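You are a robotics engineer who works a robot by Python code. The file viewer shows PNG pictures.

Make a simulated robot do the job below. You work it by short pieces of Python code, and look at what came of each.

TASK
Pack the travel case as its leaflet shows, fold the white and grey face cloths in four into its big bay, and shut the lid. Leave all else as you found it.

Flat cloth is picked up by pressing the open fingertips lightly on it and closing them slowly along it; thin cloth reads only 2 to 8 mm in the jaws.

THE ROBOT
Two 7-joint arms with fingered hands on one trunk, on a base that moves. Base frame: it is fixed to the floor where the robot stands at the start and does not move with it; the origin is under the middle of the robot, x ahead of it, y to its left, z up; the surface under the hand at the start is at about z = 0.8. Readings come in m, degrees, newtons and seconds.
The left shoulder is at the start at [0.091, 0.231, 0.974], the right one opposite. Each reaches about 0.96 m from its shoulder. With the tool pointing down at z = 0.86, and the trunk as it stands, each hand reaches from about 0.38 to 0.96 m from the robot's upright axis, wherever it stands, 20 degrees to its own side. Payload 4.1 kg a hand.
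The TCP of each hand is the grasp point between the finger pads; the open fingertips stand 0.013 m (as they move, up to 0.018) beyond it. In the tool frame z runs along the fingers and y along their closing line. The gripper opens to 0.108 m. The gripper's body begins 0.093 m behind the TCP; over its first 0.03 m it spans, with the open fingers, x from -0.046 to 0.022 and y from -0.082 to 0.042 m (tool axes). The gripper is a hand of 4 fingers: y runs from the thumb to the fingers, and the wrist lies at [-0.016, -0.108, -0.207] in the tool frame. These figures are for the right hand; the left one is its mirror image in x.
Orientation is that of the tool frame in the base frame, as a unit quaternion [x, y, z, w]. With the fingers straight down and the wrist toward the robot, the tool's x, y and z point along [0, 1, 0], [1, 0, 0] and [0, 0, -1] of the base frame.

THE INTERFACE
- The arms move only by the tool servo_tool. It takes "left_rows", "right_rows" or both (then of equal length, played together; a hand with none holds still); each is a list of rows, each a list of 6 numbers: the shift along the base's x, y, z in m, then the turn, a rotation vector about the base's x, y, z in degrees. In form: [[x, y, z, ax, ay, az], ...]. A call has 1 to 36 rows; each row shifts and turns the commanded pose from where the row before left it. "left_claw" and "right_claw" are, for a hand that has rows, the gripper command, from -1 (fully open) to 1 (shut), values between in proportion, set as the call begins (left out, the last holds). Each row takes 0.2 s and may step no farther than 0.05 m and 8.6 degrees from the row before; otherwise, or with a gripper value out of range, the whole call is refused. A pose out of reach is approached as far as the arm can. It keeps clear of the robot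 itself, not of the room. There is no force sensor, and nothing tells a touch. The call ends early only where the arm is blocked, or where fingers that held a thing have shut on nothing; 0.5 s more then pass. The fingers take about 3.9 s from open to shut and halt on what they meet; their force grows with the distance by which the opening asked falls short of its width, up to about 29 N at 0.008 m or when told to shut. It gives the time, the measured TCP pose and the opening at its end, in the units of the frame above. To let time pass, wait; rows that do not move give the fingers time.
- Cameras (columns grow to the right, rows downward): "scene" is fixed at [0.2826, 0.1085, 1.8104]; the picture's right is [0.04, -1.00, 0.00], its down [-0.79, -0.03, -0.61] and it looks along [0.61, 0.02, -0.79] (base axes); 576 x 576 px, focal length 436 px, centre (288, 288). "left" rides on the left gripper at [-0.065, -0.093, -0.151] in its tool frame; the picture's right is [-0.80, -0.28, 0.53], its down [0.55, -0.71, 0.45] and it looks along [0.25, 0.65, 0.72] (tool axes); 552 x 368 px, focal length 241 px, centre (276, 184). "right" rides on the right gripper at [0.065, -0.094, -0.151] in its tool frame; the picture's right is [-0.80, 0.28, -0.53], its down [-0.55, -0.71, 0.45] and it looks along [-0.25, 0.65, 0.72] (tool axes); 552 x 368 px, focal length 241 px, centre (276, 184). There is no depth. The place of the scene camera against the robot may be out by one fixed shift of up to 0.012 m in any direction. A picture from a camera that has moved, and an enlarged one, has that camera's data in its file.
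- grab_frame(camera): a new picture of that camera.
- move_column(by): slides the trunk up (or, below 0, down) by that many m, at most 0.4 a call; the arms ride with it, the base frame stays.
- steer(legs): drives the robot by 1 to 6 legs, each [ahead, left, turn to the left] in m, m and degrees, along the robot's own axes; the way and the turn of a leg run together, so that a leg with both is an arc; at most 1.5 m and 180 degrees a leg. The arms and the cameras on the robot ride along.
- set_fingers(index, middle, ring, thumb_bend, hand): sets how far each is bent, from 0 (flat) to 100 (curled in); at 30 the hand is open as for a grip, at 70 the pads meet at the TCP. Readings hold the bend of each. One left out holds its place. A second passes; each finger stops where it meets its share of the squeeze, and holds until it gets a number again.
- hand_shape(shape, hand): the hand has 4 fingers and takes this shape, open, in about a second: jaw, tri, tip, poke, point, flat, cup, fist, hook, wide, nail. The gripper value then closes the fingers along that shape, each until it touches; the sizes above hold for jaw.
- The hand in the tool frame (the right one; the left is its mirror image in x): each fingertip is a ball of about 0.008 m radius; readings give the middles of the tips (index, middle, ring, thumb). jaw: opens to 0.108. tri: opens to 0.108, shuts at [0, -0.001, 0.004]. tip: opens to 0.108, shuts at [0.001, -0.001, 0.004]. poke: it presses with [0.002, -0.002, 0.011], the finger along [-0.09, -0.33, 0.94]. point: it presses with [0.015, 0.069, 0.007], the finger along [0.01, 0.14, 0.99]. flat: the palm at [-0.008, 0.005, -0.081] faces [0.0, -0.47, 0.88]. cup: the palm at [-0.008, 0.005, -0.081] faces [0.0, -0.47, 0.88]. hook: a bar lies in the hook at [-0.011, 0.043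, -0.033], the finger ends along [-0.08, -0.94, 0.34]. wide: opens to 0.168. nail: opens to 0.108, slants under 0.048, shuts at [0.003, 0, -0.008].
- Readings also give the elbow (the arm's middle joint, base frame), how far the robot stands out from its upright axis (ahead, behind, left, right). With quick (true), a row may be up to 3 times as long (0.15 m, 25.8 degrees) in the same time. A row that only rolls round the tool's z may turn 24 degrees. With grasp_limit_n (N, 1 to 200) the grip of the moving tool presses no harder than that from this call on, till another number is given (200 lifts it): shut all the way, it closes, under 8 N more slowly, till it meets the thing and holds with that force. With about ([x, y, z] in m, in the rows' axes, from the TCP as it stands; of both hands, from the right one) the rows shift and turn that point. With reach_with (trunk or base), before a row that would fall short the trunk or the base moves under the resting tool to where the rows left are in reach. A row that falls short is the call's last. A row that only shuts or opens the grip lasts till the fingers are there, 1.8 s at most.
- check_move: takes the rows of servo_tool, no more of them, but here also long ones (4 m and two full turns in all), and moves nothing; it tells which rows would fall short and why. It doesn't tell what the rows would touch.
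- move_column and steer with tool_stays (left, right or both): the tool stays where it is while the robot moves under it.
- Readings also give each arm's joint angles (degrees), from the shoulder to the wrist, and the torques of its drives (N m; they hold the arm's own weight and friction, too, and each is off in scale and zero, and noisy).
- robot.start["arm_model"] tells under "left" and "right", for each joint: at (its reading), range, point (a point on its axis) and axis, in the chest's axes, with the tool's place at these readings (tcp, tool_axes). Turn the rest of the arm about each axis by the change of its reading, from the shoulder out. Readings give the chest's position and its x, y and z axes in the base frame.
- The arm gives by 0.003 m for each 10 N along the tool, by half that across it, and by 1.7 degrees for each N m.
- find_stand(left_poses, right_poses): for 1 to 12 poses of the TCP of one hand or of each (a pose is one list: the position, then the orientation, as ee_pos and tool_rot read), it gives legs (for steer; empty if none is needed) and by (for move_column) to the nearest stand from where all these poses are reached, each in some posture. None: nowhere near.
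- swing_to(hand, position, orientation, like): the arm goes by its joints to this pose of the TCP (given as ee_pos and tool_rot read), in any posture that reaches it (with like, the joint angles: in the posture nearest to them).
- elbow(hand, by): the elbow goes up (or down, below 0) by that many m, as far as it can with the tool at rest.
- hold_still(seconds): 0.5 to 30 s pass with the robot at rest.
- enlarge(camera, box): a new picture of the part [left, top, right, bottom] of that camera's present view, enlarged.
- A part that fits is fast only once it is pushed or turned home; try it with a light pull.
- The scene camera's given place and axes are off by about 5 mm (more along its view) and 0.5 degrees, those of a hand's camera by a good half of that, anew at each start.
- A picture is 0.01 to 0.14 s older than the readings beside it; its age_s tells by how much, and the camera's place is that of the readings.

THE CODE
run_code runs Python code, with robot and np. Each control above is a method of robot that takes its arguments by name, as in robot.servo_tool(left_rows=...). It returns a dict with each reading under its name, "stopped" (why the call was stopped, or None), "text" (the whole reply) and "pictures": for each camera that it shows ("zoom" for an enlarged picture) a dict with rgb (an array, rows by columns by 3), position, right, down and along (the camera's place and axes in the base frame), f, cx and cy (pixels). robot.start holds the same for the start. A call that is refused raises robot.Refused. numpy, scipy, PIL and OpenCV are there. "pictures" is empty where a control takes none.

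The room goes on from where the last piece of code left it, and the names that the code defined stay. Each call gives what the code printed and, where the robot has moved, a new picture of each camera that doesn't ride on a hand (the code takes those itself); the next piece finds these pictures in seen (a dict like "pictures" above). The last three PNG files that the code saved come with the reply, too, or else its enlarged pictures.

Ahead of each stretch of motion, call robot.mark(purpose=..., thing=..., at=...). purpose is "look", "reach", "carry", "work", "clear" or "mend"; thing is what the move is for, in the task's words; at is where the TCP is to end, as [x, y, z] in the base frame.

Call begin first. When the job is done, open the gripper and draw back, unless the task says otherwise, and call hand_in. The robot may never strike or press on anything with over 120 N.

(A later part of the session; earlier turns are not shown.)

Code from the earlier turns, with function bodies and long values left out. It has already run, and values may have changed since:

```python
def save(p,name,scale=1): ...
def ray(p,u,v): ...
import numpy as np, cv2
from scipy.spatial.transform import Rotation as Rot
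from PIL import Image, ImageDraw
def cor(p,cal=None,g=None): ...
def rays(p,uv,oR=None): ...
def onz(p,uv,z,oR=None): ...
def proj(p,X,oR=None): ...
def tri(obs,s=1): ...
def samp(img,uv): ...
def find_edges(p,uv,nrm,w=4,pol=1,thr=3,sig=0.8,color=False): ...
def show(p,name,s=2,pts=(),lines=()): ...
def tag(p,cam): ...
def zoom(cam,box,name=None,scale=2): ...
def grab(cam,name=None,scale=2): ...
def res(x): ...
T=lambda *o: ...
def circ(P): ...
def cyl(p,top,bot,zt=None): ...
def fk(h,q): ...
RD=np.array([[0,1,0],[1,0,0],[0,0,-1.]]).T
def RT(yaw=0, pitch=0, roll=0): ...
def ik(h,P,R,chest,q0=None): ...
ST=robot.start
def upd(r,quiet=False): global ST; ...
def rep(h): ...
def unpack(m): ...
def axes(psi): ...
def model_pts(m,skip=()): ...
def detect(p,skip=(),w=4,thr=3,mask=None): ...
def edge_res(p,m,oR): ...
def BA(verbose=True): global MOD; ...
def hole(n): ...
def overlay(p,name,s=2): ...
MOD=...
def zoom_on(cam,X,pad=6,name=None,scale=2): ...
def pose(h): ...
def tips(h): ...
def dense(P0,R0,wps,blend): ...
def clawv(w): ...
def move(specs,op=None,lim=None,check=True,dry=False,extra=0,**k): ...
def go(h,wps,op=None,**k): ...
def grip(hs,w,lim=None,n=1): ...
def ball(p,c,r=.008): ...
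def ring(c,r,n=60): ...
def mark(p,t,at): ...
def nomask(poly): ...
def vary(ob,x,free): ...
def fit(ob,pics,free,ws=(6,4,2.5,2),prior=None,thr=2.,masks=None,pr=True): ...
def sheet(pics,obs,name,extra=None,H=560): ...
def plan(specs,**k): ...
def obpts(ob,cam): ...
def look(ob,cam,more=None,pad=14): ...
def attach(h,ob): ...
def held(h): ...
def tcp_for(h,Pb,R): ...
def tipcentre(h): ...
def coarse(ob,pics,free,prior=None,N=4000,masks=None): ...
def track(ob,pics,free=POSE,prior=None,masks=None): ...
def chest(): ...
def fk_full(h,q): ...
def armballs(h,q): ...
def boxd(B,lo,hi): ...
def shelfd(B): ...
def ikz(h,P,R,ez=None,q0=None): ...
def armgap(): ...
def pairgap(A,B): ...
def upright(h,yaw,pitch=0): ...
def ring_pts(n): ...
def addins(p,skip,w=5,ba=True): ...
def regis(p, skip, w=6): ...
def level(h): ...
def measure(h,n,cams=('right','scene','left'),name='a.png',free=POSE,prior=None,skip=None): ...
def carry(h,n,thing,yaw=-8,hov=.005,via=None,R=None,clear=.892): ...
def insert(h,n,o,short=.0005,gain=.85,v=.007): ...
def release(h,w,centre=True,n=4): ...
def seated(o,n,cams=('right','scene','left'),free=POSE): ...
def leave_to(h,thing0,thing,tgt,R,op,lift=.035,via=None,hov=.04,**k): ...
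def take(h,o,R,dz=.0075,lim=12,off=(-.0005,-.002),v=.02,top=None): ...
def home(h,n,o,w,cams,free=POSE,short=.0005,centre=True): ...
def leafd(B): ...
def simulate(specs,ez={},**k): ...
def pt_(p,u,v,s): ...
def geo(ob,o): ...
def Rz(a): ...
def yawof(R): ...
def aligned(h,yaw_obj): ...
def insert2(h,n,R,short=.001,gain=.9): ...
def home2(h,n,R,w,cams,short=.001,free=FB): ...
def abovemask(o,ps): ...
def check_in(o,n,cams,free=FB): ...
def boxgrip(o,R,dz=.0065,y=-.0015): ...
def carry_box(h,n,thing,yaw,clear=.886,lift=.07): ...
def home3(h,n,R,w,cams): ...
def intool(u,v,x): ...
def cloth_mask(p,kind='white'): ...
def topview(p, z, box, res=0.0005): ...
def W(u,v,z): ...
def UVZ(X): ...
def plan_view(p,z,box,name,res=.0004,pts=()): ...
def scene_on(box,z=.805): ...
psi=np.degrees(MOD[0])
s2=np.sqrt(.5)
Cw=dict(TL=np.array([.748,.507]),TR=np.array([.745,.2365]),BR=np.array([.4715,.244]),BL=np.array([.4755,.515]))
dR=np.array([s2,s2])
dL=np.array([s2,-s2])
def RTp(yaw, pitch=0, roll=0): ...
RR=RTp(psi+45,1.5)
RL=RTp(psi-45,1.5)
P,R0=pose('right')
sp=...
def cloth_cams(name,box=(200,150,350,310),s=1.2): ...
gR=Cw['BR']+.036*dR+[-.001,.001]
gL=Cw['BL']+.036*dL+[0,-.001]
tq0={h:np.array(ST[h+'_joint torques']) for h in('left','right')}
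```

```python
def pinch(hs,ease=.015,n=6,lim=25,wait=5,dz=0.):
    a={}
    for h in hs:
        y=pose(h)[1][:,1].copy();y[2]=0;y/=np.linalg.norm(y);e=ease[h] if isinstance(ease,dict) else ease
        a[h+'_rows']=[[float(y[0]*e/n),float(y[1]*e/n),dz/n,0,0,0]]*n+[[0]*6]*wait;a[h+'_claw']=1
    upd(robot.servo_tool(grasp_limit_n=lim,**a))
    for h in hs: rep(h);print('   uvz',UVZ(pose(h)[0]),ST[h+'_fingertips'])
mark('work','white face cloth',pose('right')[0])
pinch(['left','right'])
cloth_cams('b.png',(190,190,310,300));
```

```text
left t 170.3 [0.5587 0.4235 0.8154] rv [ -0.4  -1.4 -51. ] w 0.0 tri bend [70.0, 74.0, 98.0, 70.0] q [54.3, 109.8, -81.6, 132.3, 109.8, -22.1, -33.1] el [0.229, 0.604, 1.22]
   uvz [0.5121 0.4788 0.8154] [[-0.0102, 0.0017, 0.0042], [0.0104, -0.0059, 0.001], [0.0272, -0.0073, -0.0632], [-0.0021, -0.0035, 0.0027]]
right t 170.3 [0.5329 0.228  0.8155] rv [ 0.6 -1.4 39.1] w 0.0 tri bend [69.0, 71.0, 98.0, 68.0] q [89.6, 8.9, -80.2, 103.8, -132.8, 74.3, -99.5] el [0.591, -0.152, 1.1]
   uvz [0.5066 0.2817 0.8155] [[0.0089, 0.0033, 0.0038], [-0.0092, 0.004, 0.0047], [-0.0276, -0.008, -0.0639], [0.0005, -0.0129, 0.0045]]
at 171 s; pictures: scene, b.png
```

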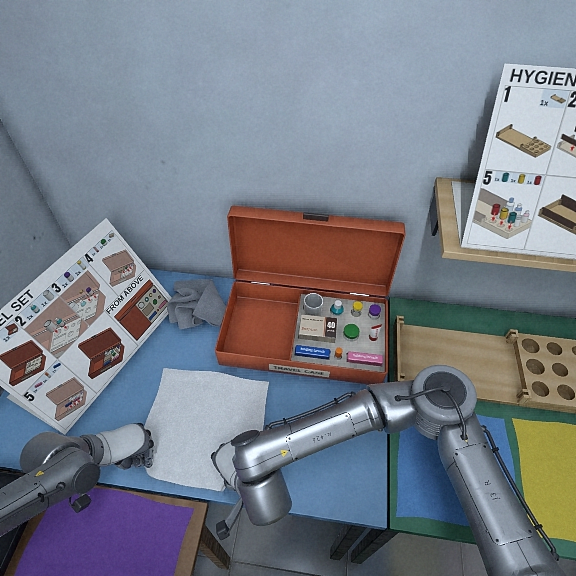

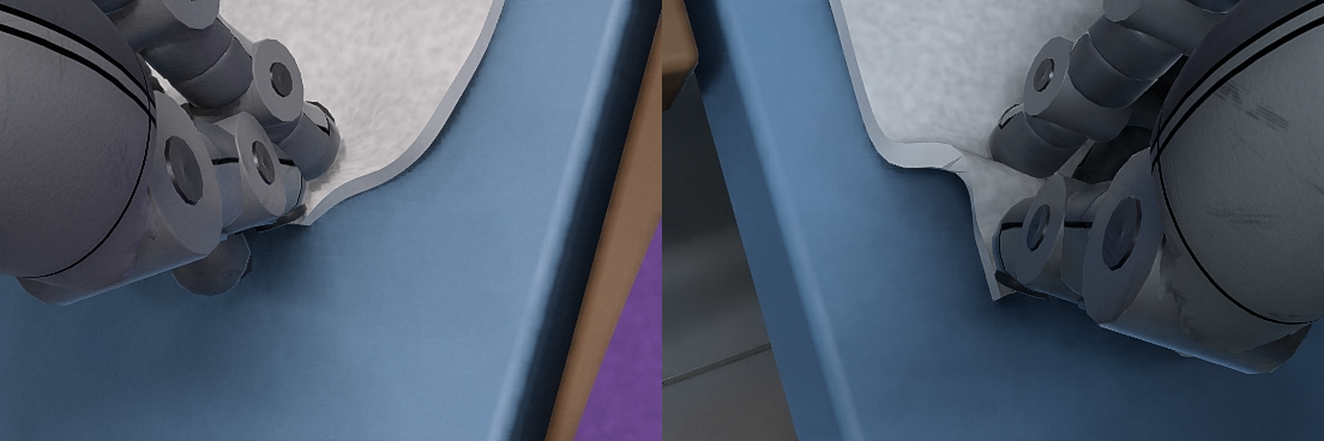

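```python
def shift(hs,duvz,**k):
    U,V=axes(MOD[0]);sp={}
    for h in hs:
        d=duvz[h] if isinstance(duvz,dict) else duvz;P,R=pose(h);sp[h]=[(P+W(*d),R)]
    return move(sp,**k)
try: shift(['left','right'],(-.012,0,.028),v=.012)
except RuntimeError as e: pass
for h in('left','right'): print(ST[h+'_fingertips'])
cloth_cams('b.png',(150,170,330,330));zoom('scene',[115,365,280,530],'a.png',1.7)
```

```text
left t 172.2 [0.5462 0.4242 0.842 ] rv [ -0.5  -1.3 -50.8] w 0.0 tri bend [66.0, 74.0, 99.0, 70.0] q [55.8, 113.8, -79.7, 134.5, 114.6, -24.7, -35.2] el [0.207, 0.599, 1.236]
   err mm [-0.6 -0.5 -1.4]
right t 172.2 [0.5209 0.2289 0.8412] rv [ 0.6 -1.4 39.1] w 0.0 tri bend [69.0, 70.0, 100.0, 68.0] q [92.0, 9.0, -78.1, 105.8, -130.3, 76.6, -98.5] el [0.591, -0.147, 1.117]
   err mm [-0.1 -0.3 -2.3]
[[-0.0102, 0.0063, 0.005], [0.0102, -0.0043, 0.0004], [0.0272, -0.0063, -0.0654], [-0.0013, -0.0025, 0.003]]
[[0.009, 0.0041, 0.0054], [-0.0103, 0.0039, 0.0049], [-0.0271, -0.0048, -0.0708], [0.0008, -0.0125, 0.0037]]
at 172 s; pictures: scene, b.png, a.png
```

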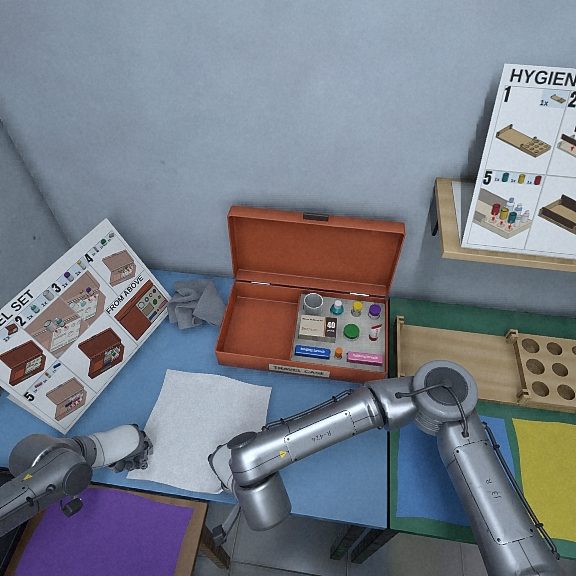

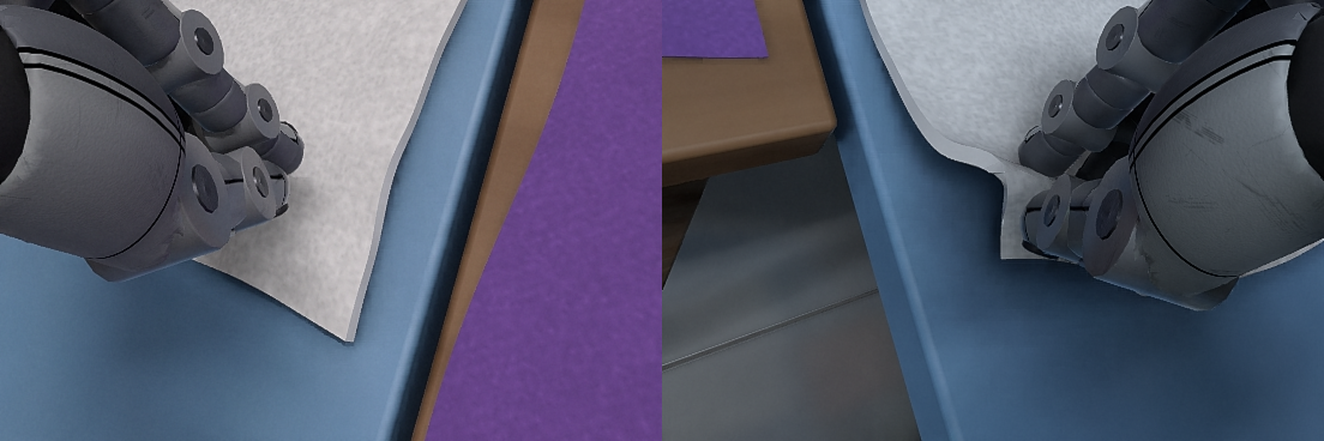

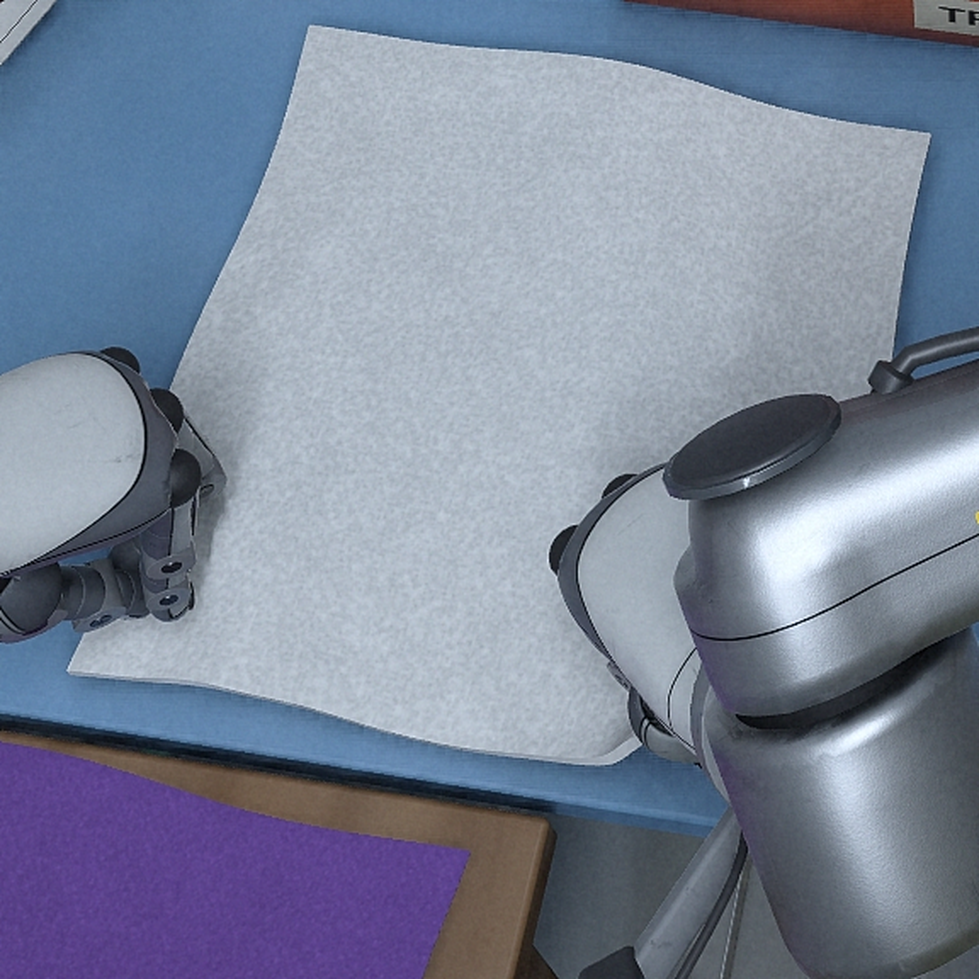

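```python
sv=zoom('scene',[115,365,280,530]);c=UVZ(onz(sv,np.array([(69,670),(310,26),(931,132)])/1.7,.804));print(c)
Cw['BL'],Cw['TL'],Cw['TR']=c[:,:2]
mark('mend','white face cloth',W(*(Cw['BL']+.046*dL),.813))
gL=Cw['BL']+.046*dL
go('left',[(W(*gL,.842),RL),(W(*gL,.825),RL)],op=.054,n=9)
go('left',[(W(*gL,.8125),RL)],v=.008);print(UVZ(tips('left')[[0,1,3]]))
pinch(['left'],ease=.018,n=9,lim=16,wait=4)
cloth_cams('b.png',(150,170,330,330));
```

```text
[[0.4745 0.5066 0.804 ]
 [0.7379 0.5002 0.804 ]
 [0.7281 0.2305 0.804 ]]
left t 174.8 [0.5531 0.42   0.8252] rv [ -0.5  -1.3 -51. ] w 0.0547 tri bend [50.0, 50.0, 95.0, 49.0] q [54.1, 111.3, -80.3, 133.9, 109.9, -22.7, -32.1] el [0.221, 0.602, 1.226]
   err mm [-0.   0.7  0.2]
left t 175.9 [0.5533 0.4192 0.8149] rv [ -0.4  -1.3 -51. ] w 0.0551 tri bend [50.0, 50.0, 95.0, 48.0] q [53.0, 110.2, -80.9, 133.5, 108.1, -21.4, -31.5] el [0.227, 0.604, 1.221]
   err mm [ 0.2 -0.1  2.4]
[[0.5253 0.4433 0.8116]
 [0.5381 0.4546 0.8126]
 [0.4838 0.5021 0.8114]]
left t 179.0 [0.5649 0.405  0.8157] rv [ -0.3  -1.2 -51. ] w 0.0 tri bend [70.0, 71.0, 98.0, 67.0] q [53.0, 108.2, -80.3, 134.2, 101.0, -21.5, -23.7] el [0.238, 0.606, 1.214]
   uvz [0.5201 0.4611 0.8157] [[-0.0096, 0.0012, 0.0038], [0.0076, 0.0012, 0.0043], [0.0267, -0.0072, -0.0642], [-0.0004, -0.0146, 0.0039]]
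at 179 s; pictures: scene, b.png
```

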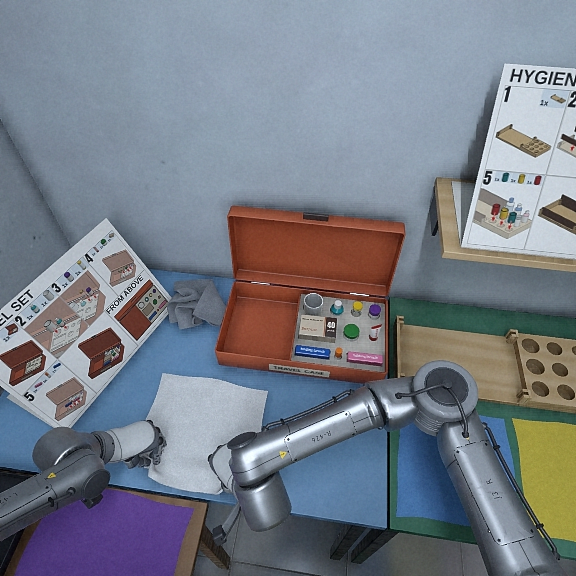

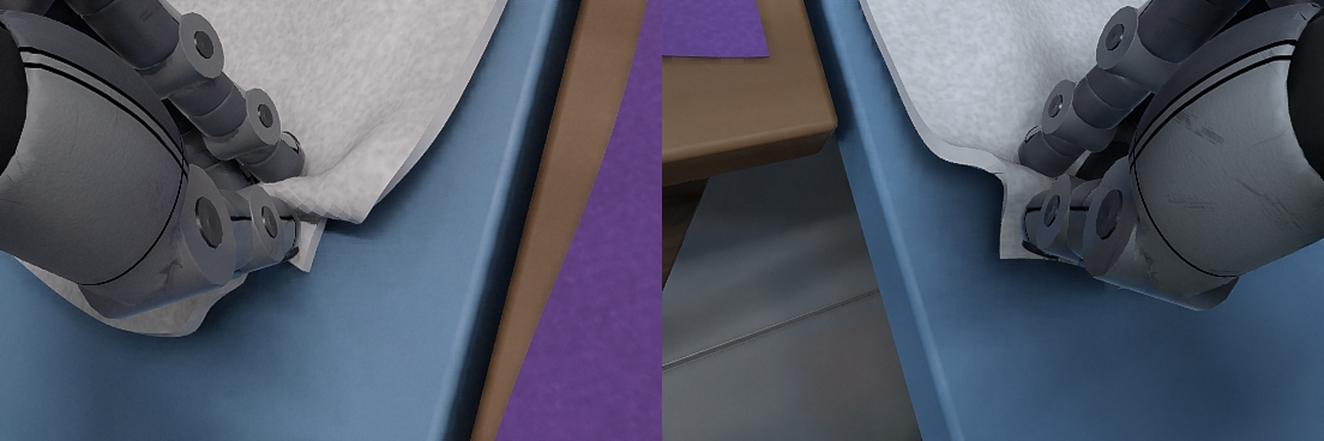

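```python
mark('work','white face cloth',W(.70,.47,.83))
shift(['left'],(0,.004,.03),v=.012);print(ST['left_fingertips'])
cloth_cams('b.png',(150,170,330,330));sv=zoom('scene',[115,365,280,530]);plan_view(sv,.8035,(.43,.79,.19,.55),'a.png')
```

```text
left t 180.5 [0.5655 0.4089 0.8421] rv [ -0.7  -1.3 -50.8] w 0.0 tri bend [70.0, 71.0, 100.0, 67.0] q [55.2, 110.6, -77.7, 134.3, 108.4, -25.0, -27.7] el [0.225, 0.603, 1.226]
   err mm [ 0.2 -0.1 -3.6]
[[-0.0108, 0.0003, 0.0046], [0.0079, 0.0015, 0.0052], [0.027, -0.0044, -0.071], [-0.0004, -0.0146, 0.0039]]
at 180 s; pictures: scene, b.png, a.png
```

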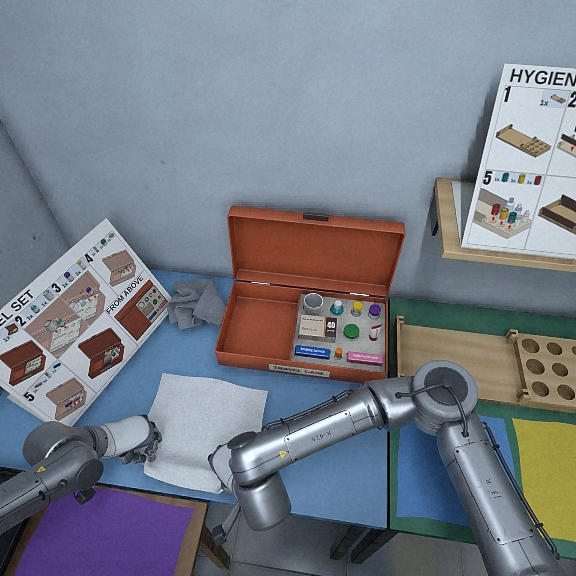

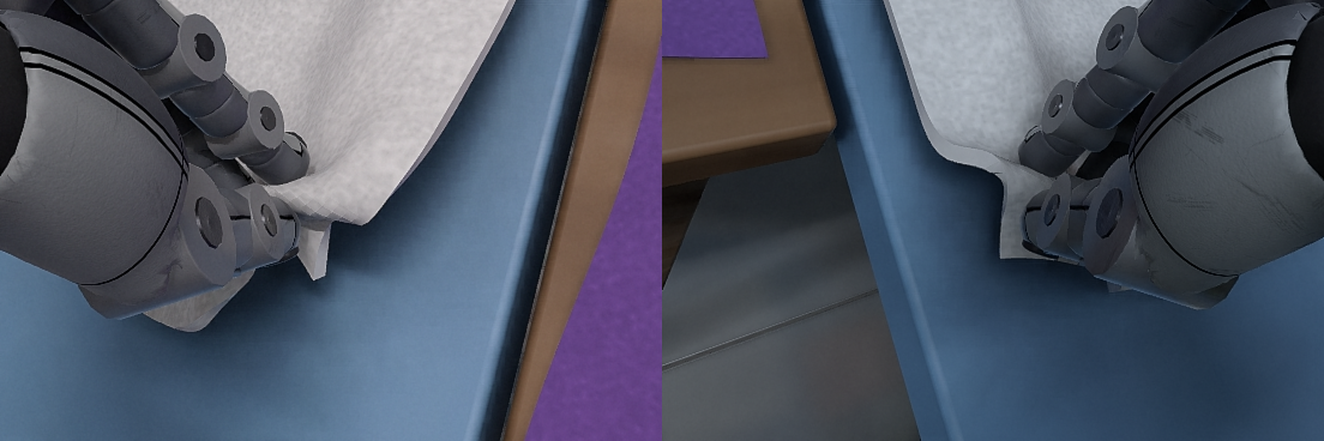

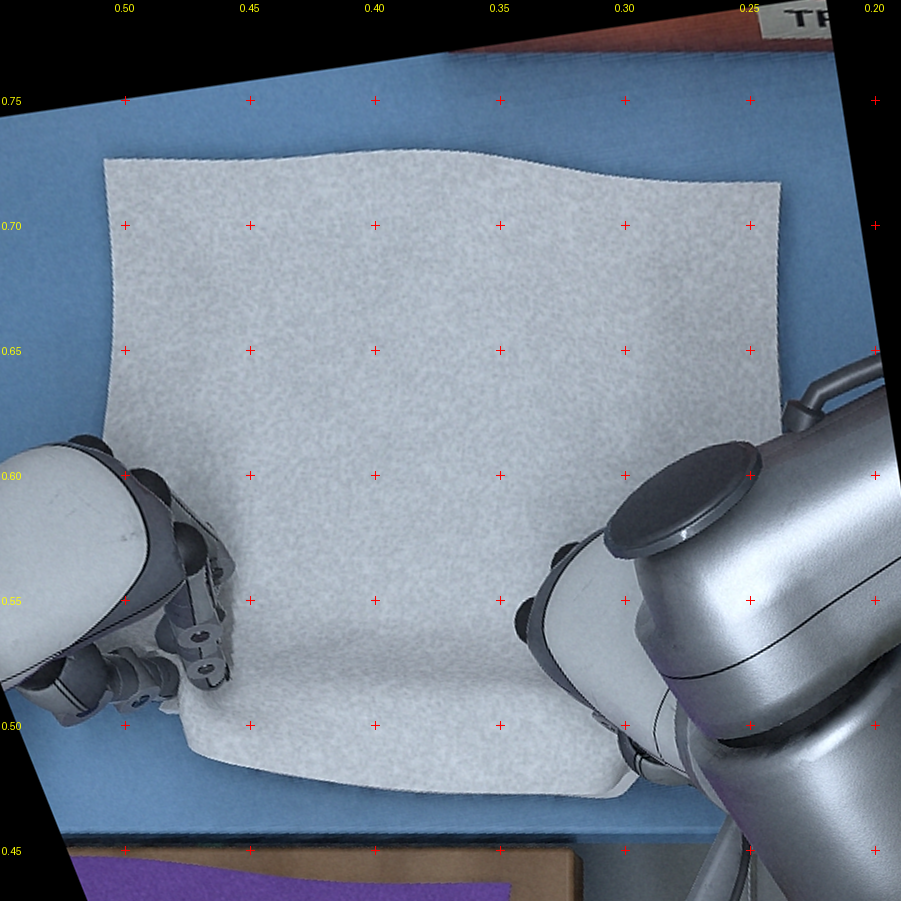

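```python
def tipV(R,a): return Rot.from_rotvec(np.r_[axes(MOD[0])[1],0]*np.radians(a)).as_matrix()@R
def tipU(R,a): return Rot.from_rotvec(np.r_[axes(MOD[0])[0],0]*np.radians(a)).as_matrix()@R
def arc(h,end,apex,tip,fn=tipV,n=7):
    P,R=pose(h);a=UVZ(P);end=np.array(end);w=[]
    for t in np.linspace(0,1,n+1)[1:]:
        s=(1-np.cos(np.pi*(.12+.8*t)));s=(s-(1-np.cos(np.pi*.12)))/((1-np.cos(np.pi*.92))-(1-np.cos(np.pi*.12)))
        z=a[2]+(end[2]-a[2])*t+(apex-(a[2]+end[2])/2)*np.sin(np.pi*t)
        w.append((W(*(a[:2]+(end[:2]-a[:2])*s),z),fn(R,tip*t)))
    return w
sp={'left':arc('left',(.668,.459,.838),.905,35),'right':arc('right',(.666,.279,.838),.905,35)}
simulate(sp,v=.016,blend=.02);move(sp,v=.016,blend=.02,dry=True)
```

```text
left n 16 ikerr 0.0 shelf 0.546 leaf 0.075 lowest 0.956 q [ 70.  71. -74.  84. 121. -77. -21.]
right n 16 ikerr 0.0 shelf 0.163 leaf 0.28 lowest 0.955 q [  78.   10.  -64.   55.  -89.   69. -157.]
arms gap 0.097
16 every row is in reach
left fingertips at the last pose, as now bent (base frame): [[0.702, 0.38, 0.839], [0.714, 0.392, 0.83], [0.767, 0.405, 0.887], [0.701, 0.399, 0.84]]
right fingertips at the last pose, as now bent (base frame): [[0.686, 0.218, 0.836], [0.696, 0.205, 0.828], [0.74, 0.179, 0.888], [0.68, 0.201, 0.84]]
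at 180 s; pictures: scene
```

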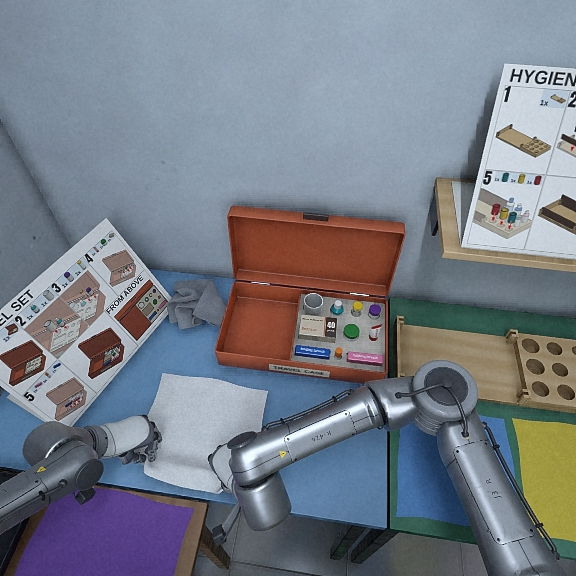

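```python
sp={'left':arc('left',(.668,.459,.838),.905,30),'right':arc('right',(.666,.279,.838),.905,30)}
move(sp,v=.016,blend=.02)
grab('left','a.png',1.6);grab('right','b.png',1.6);sv=zoom('scene',[115,350,280,515],'c.png',1.5)
```

```text
left t 184.2 [0.7117 0.3867 0.8377] rv [-10.9  27.7 -49.3] w 0.0 tri bend [71.0, 71.0, 100.0, 70.0] q [68.8, 75.2, -73.1, 90.4, 118.8, -71.1, -20.5] el [0.434, 0.551, 1.135]
   err mm [-0.1 -1.  -0.3]
right t 184.2 [0.6909 0.2088 0.8377] rv [13.4 26.  38.1] w 0.0 tri bend [69.0, 71.0, 100.0, 69.0] q [79.7, 12.7, -67.2, 61.4, -92.1, 65.9, -152.6] el [0.592, -0.196, 1.048]
   err mm [-0.3 -0.1 -0.3]
at 184 s; pictures: scene, a.png, b.png, c.png
```

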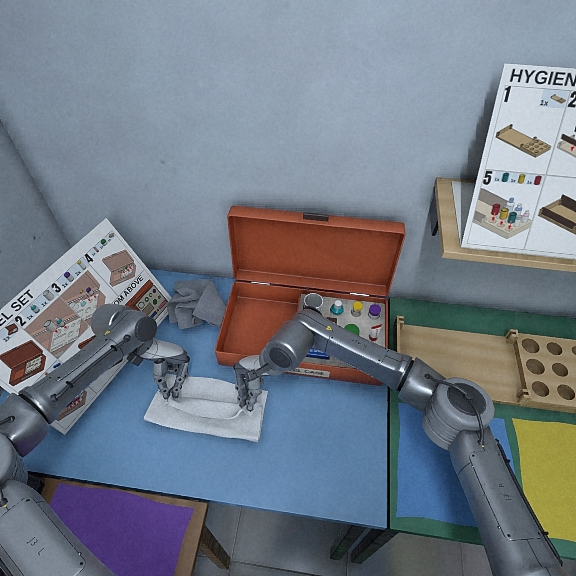

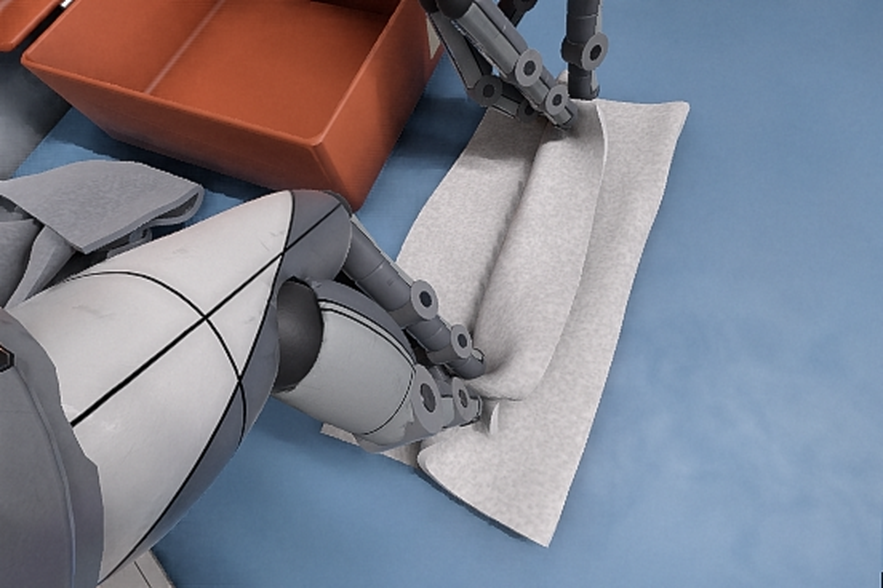

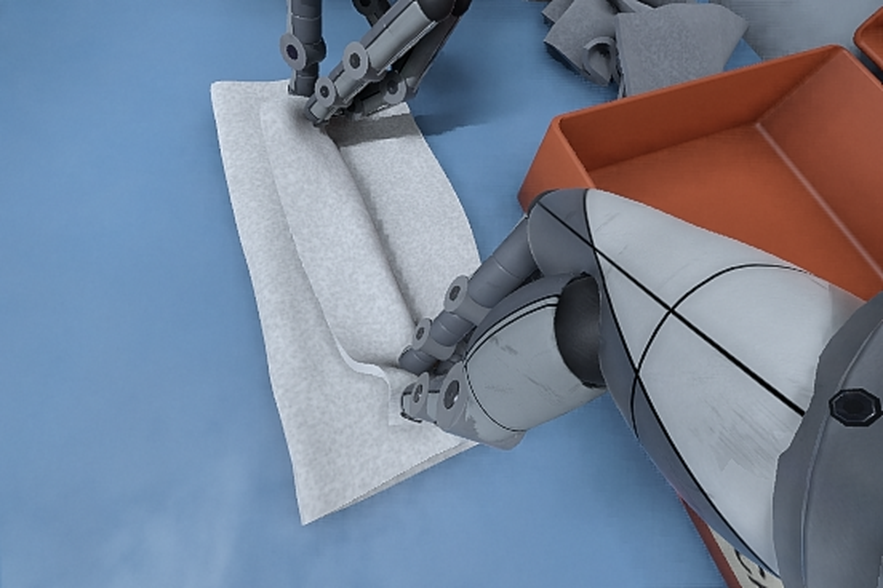

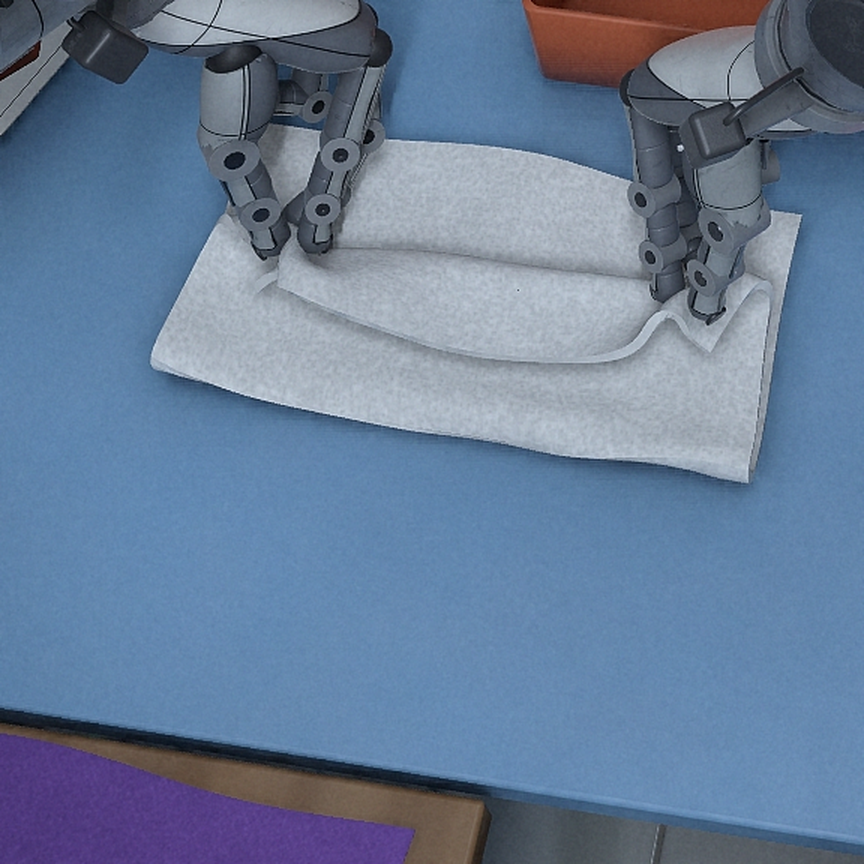

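```python
RR=RTp(psi+45,1.5);RL=RTp(psi-45,1.5);vL,vR=.452,.272
mark('mend','white face cloth',W(.51,vR,1.055))
sp={'left':[(W(.645,.458,.95),tipV(RL,15)),(W(.60,vL,1.058),RL),(W(.515,vL,1.058),RL)],'right':[(W(.64,.278,.95),tipV(RR,15)),(W(.595,vR,1.066),RR),(W(.51,vR,1.066),RR)]}
simulate(sp,v=.022,blend=.04);move(sp,v=.022,blend=.04,dry=True)
```

```text
left n 16 ikerr 0.0 shelf 0.538 leaf 0.088 lowest 0.968 q [ 78. 119. -62. 130. 132. -56. -23.]
right n 16 ikerr 0.0 shelf 0.142 leaf 0.285 lowest 0.968 q [ 110.   20.  -62.  100. -105.   81. -112.]
arms gap 0.096
16 every row is in reach
left fingertips at the last pose, as now bent (base frame): [[0.55, 0.39, 1.054], [0.566, 0.401, 1.054], [0.576, 0.419, 1.129], [0.549, 0.409, 1.054]]
right fingertips at the last pose, as now bent (base frame): [[0.533, 0.227, 1.061], [0.545, 0.213, 1.062], [0.547, 0.192, 1.137], [0.525, 0.21, 1.062]]
at 184 s; pictures: scene
```

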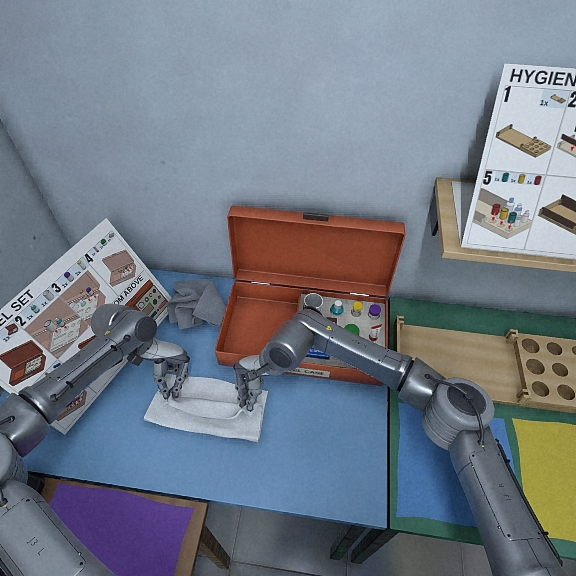

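```python
move(sp,v=.022,blend=.04)
hl=grab('left','a.png',1.6);hr=grab('right','b.png',1.6);sv=zoom('scene',[90,380,290,576],'c.png',1.4)
```

```text
left t 187.9 [0.5593 0.3969 1.0577] rv [ -0.8  -1.2 -51.1] w 0.0 tri bend [71.0, 71.0, 100.0, 68.0] q [76.2, 119.4, -60.1, 130.2, 132.3, -55.8, -23.7] el [0.169, 0.589, 1.257]
   err mm [ 0.5  0.4 -0.3]
right t 187.9 [0.5358 0.2187 1.0661] rv [ 1.1 -1.1 38.8] w 0.0 tri bend [69.0, 70.0, 100.0, 69.0] q [109.4, 19.7, -62.0, 100.3, -104.5, 81.2, -111.3] el [0.572, -0.18, 1.261]
   err mm [0.5 0.7 0.1]
at 189 s; pictures: scene, a.png, b.png, c.png
```

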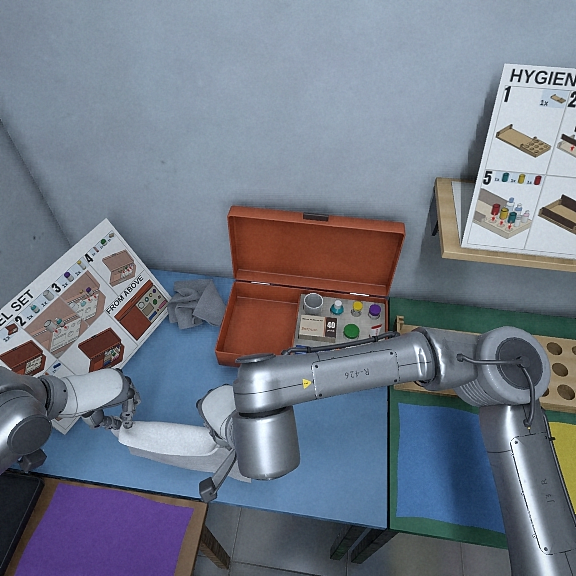

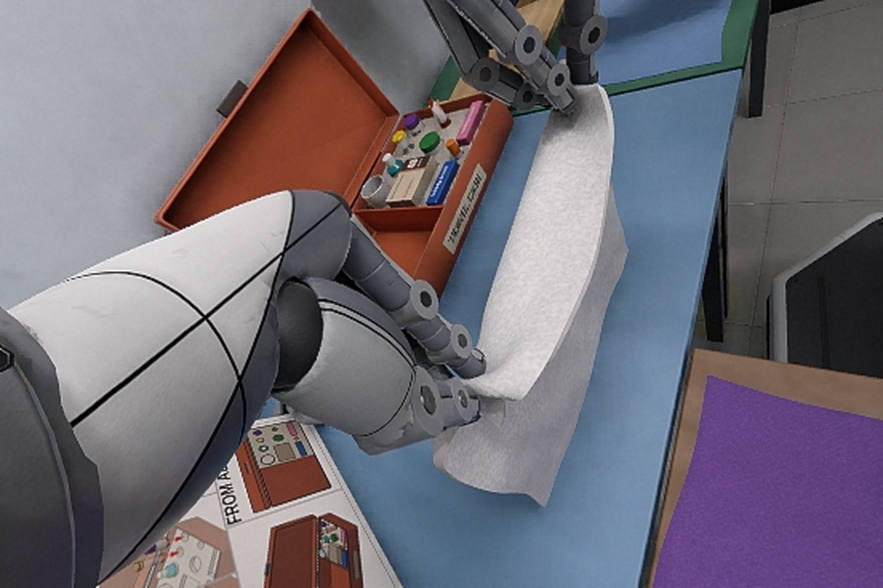

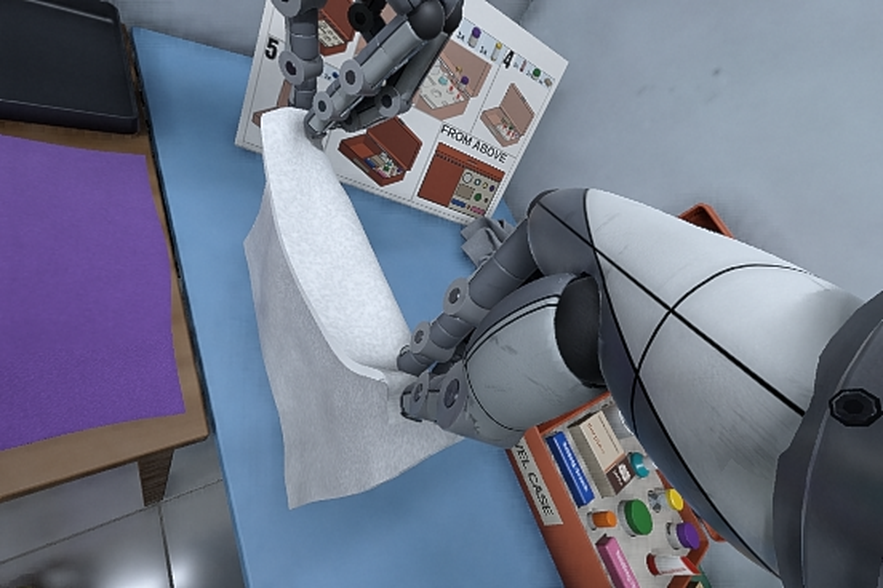

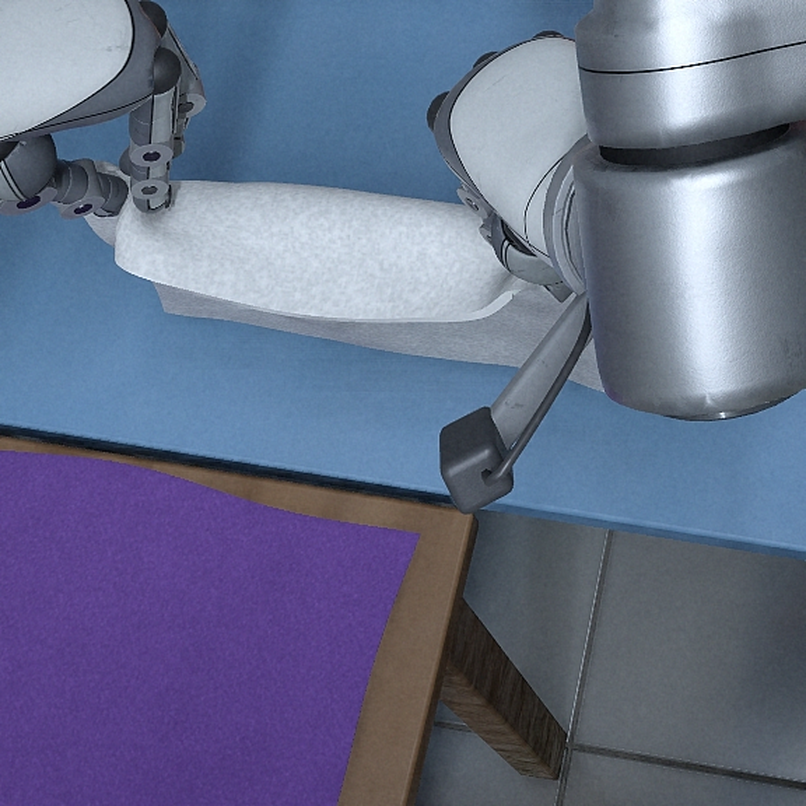

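```python
for o_ in ([(hl,544,507),(hr,244,245),(sv,166/1.4*1.6,312/1.4*1.6)],[(hl,628,255),(hr,290,508)]):
    X,e=tri(o_,1.6);print(UVZ(X),e)
```

```text
[0.5201 0.5034 0.8371] [10.8, 7.9, 2.9]
[0.5091 0.2399 0.8237] [13.4, 13.4]
at 189 s; pictures: none, as the robot has not moved
```

```python
mark('work','white face cloth',W(.57,vR,.82))
sp={'left':[(W(.53,vL,1.025),RL),(W(.675,vL,.892),RL)],'right':[(W(.525,vR,1.033),RR),(W(.67,vR,.90),RR)]}
move(sp,v=.016,blend=.02)
hl=grab('left','a.png',1.6);hr=grab('right','b.png',1.6);sv=scene_on((.45,.76,.2,.55));plan_view(sv,.8035,(.45,.76,.19,.55),'c.png')
```

```text
left t 193.6 [0.7174 0.3802 0.8921] rv [ -0.7  -1.5 -51.1] w 0.0 tri bend [71.0, 71.0, 100.0, 68.0] q [67.4, 92.0, -72.6, 113.7, 110.1, -40.7, -21.8] el [0.341, 0.5919, 1.181]
   err mm [-0.6  0.2  0.1]
right t 193.6 [0.6937 0.2003 0.8995] rv [ 0.2 -1.6 39.4] w 0.0 tri bend [69.0, 70.0, 100.0, 69.0] q [92.7, 20.1, -74.6, 86.0, -116.3, 62.4, -128.0] el [0.6, -0.216, 1.145]
   err mm [-0.8 -1.2 -0.5]
at 194 s; pictures: scene, a.png, b.png, c.png
```

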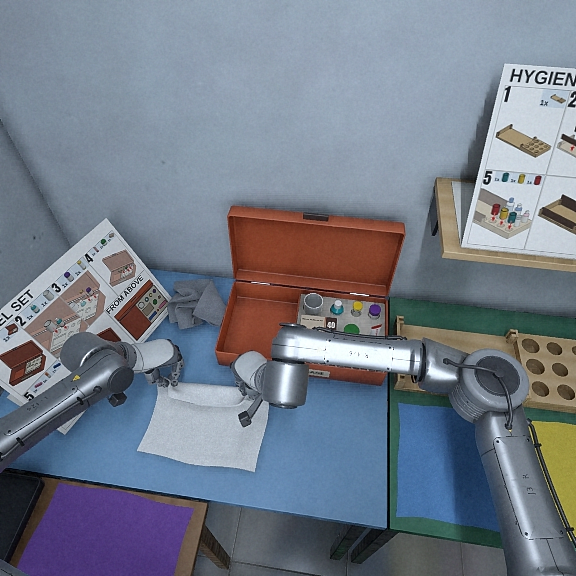

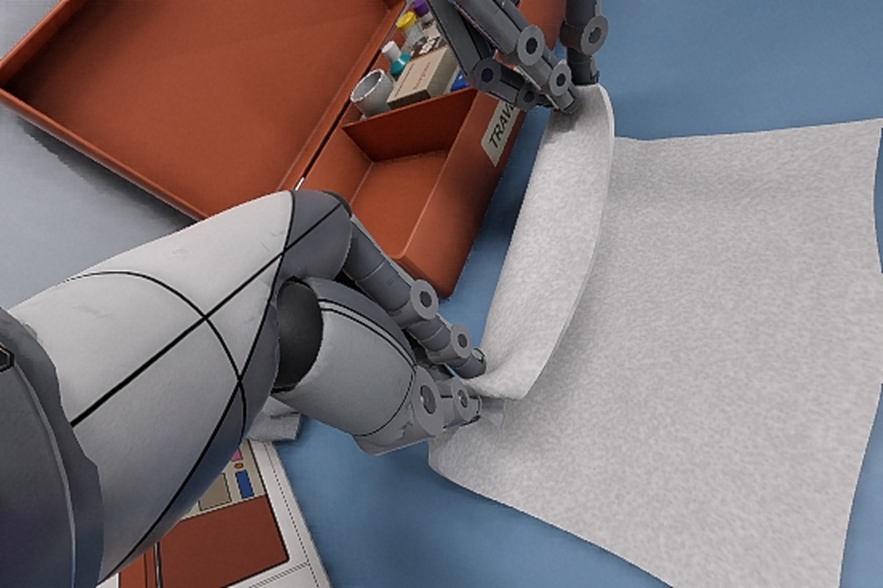

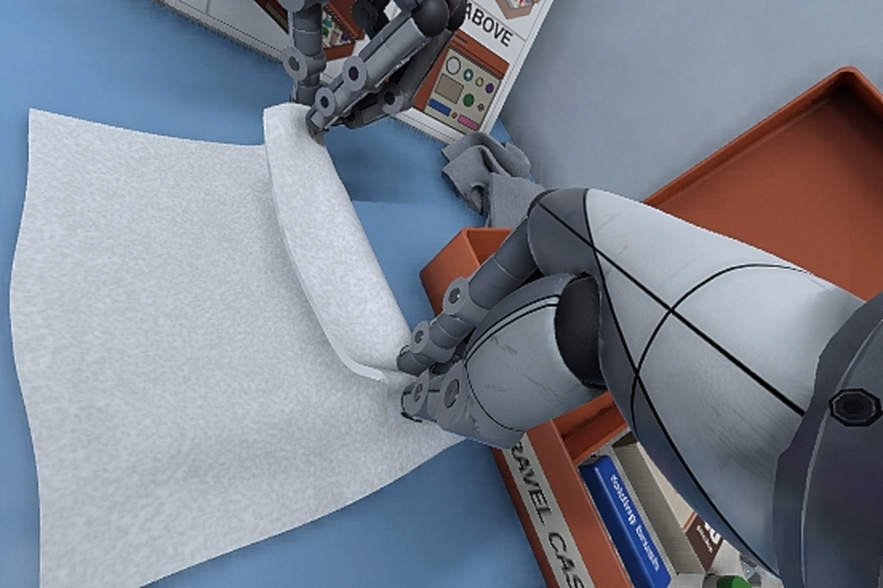

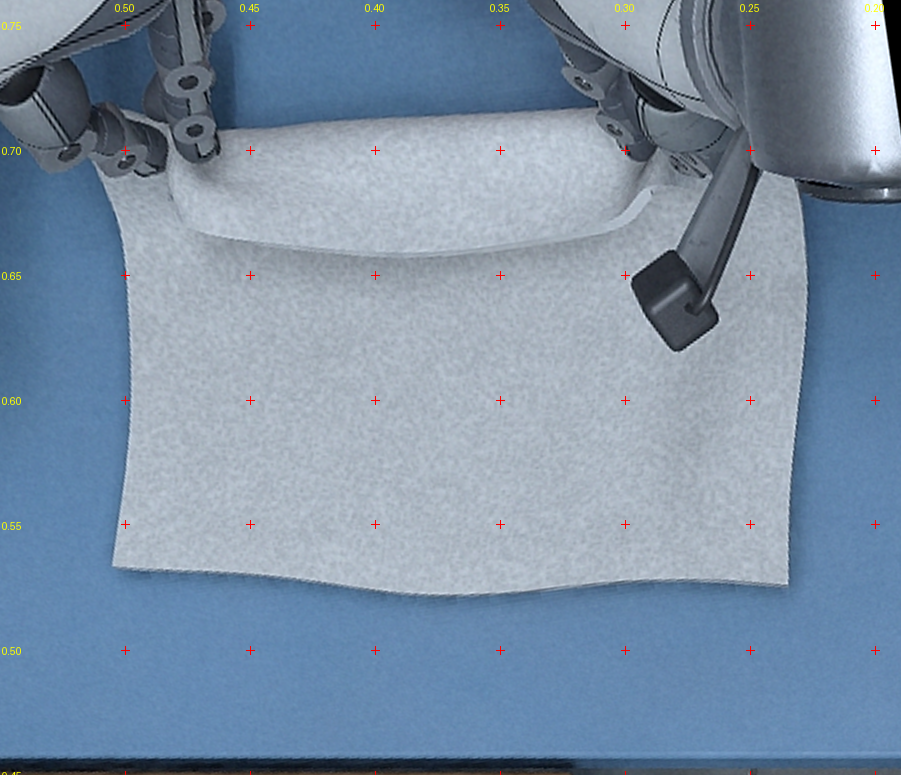

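```python
sp={'left':[(W(.635,.453,.878),RL),(W(.598,.454,.845),RL),(W(.582,.454,.823),RL)],'right':[(W(.622,.274,.882),RR),(W(.58,.276,.845),RR),(W(.564,.276,.822),RR)]}
move(sp,v=.014,blend=.02)
hl=grab('left','a.png',1.6);hr=grab('right','b.png',1.6);sv=scene_on((.45,.76,.2,.55));plan_view(sv,.806,(.48,.72,.19,.55),'c.png')
```

```text
left t 196.6 [0.6255 0.3907 0.8227] rv [ -0.7  -1.5 -51.1] w 0.0 tri bend [71.0, 71.0, 100.0, 68.0] q [56.8, 100.7, -77.2, 127.3, 101.6, -26.9, -20.5] el [0.281, 0.606, 1.187]
   err mm [-0.2 -0.9 -0.3]
right t 196.6 [0.5894 0.2164 0.8222] rv [ 0.3 -1.7 38.9] w 0.0 tri bend [69.0, 70.0, 100.0, 69.0] q [89.5, 13.5, -79.6, 99.1, -129.8, 69.0, -107.2] el [0.597, -0.181, 1.105]
   err mm [-0.   0.   0.2]
at 197 s; pictures: scene, a.png, b.png, c.png
```

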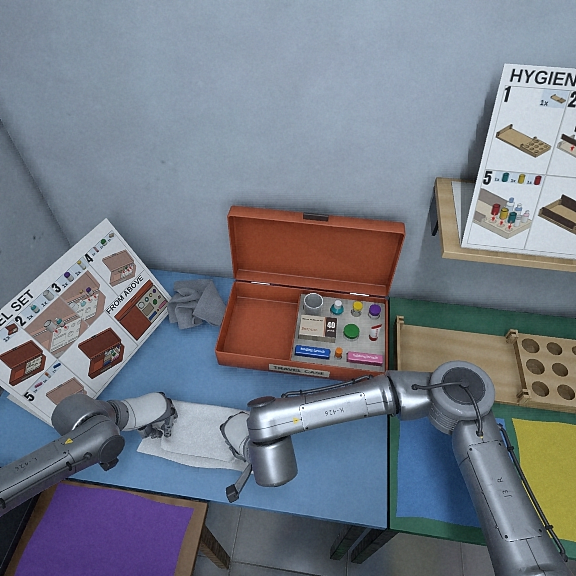

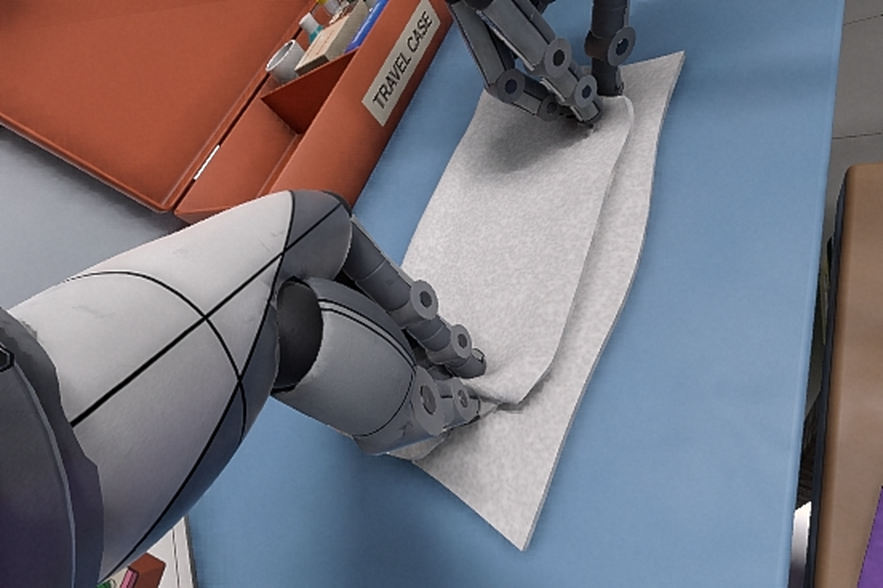

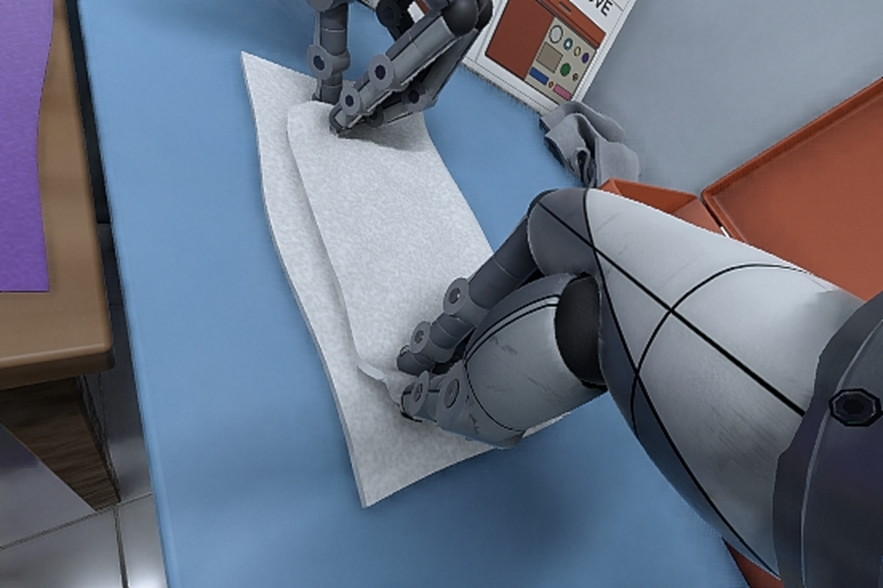

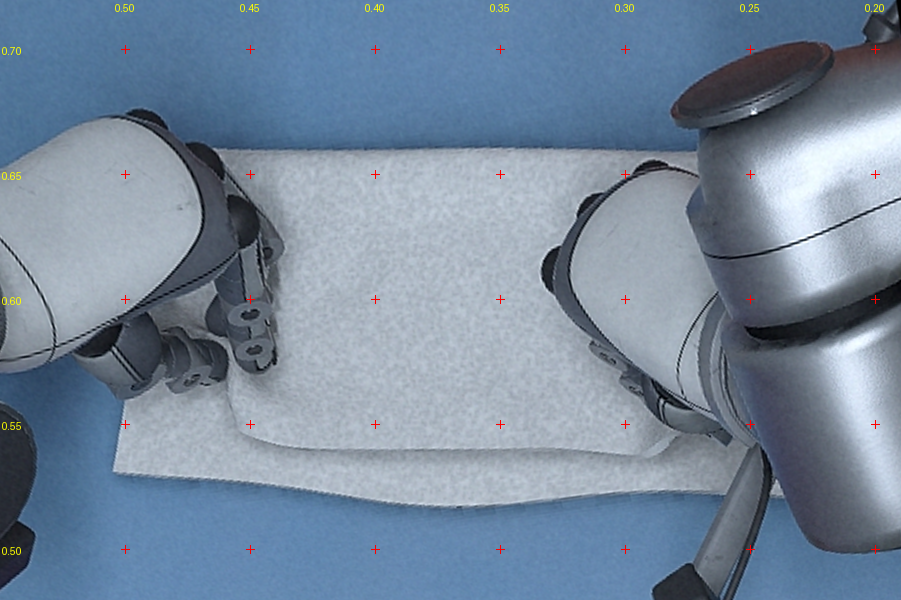

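```python
def unpinch(ws,ease,n=8,dz=0.):
    a={}
    for h,w in ws.items():
        y=pose(h)[1][:,1].copy();y[2]=0;y/=np.linalg.norm(y);e=-ease[h]
        a[h+'_rows']=[[float(y[0]*e/n),float(y[1]*e/n),dz/n,0,0,0]]*n+[[0]*6];a[h+'_claw']=clawv(w)
    upd(robot.servo_tool(**a))
    for h in ws: rep(h)
mark('clear','white face cloth',pose('right')[0]+[0,0,.05])
unpinch({'left':.052,'right':.04},{'left':.021,'right':.016})
shift(['left','right'],(0,0,.035),v=.015)
hl=grab('left','a.png',1.6);hr=grab('right','b.png',1.6);sv=scene_on((.45,.76,.2,.55));plan_view(sv,.806,(.48,.72,.19,.55),'c.png')
```

```text
left t 198.7 [0.6123 0.4069 0.8224] rv [ -0.7  -1.5 -51.1] w 0.0527 tri bend [51.0, 51.0, 95.0, 50.0] q [55.6, 103.2, -76.8, 127.2, 106.9, -26.7, -26.5] el [0.267, 0.607, 1.195]
right t 198.7 [0.5766 0.2061 0.8223] rv [ 0.3 -1.7 38.9] w 0.0411 tri bend [55.0, 55.0, 95.0, 55.0] q [89.4, 14.4, -79.8, 102.6, -130.5, 70.4, -105.0] el [0.598, -0.187, 1.106]
left t 199.8 [0.6125 0.4071 0.8576] rv [ -0.7  -1.5 -51.2] w 0.0527 tri bend [51.0, 51.0, 95.0, 50.0] q [57.7, 105.5, -74.0, 127.9, 111.0, -30.5, -27.2] el [0.256, 0.605, 1.21]
   err mm [0.2 0.2 0.2]
right t 199.8 [0.5764 0.2057 0.8569] rv [ 0.3 -1.7 38.9] w 0.0408 tri bend [55.0, 55.0, 95.0, 55.0] q [91.4, 15.6, -76.9, 103.3, -127.3, 72.2, -106.5] el [0.598, -0.19, 1.126]
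   err mm [-0.2 -0.4 -0.4]
at 200 s; pictures: scene, a.png, b.png, c.png
```

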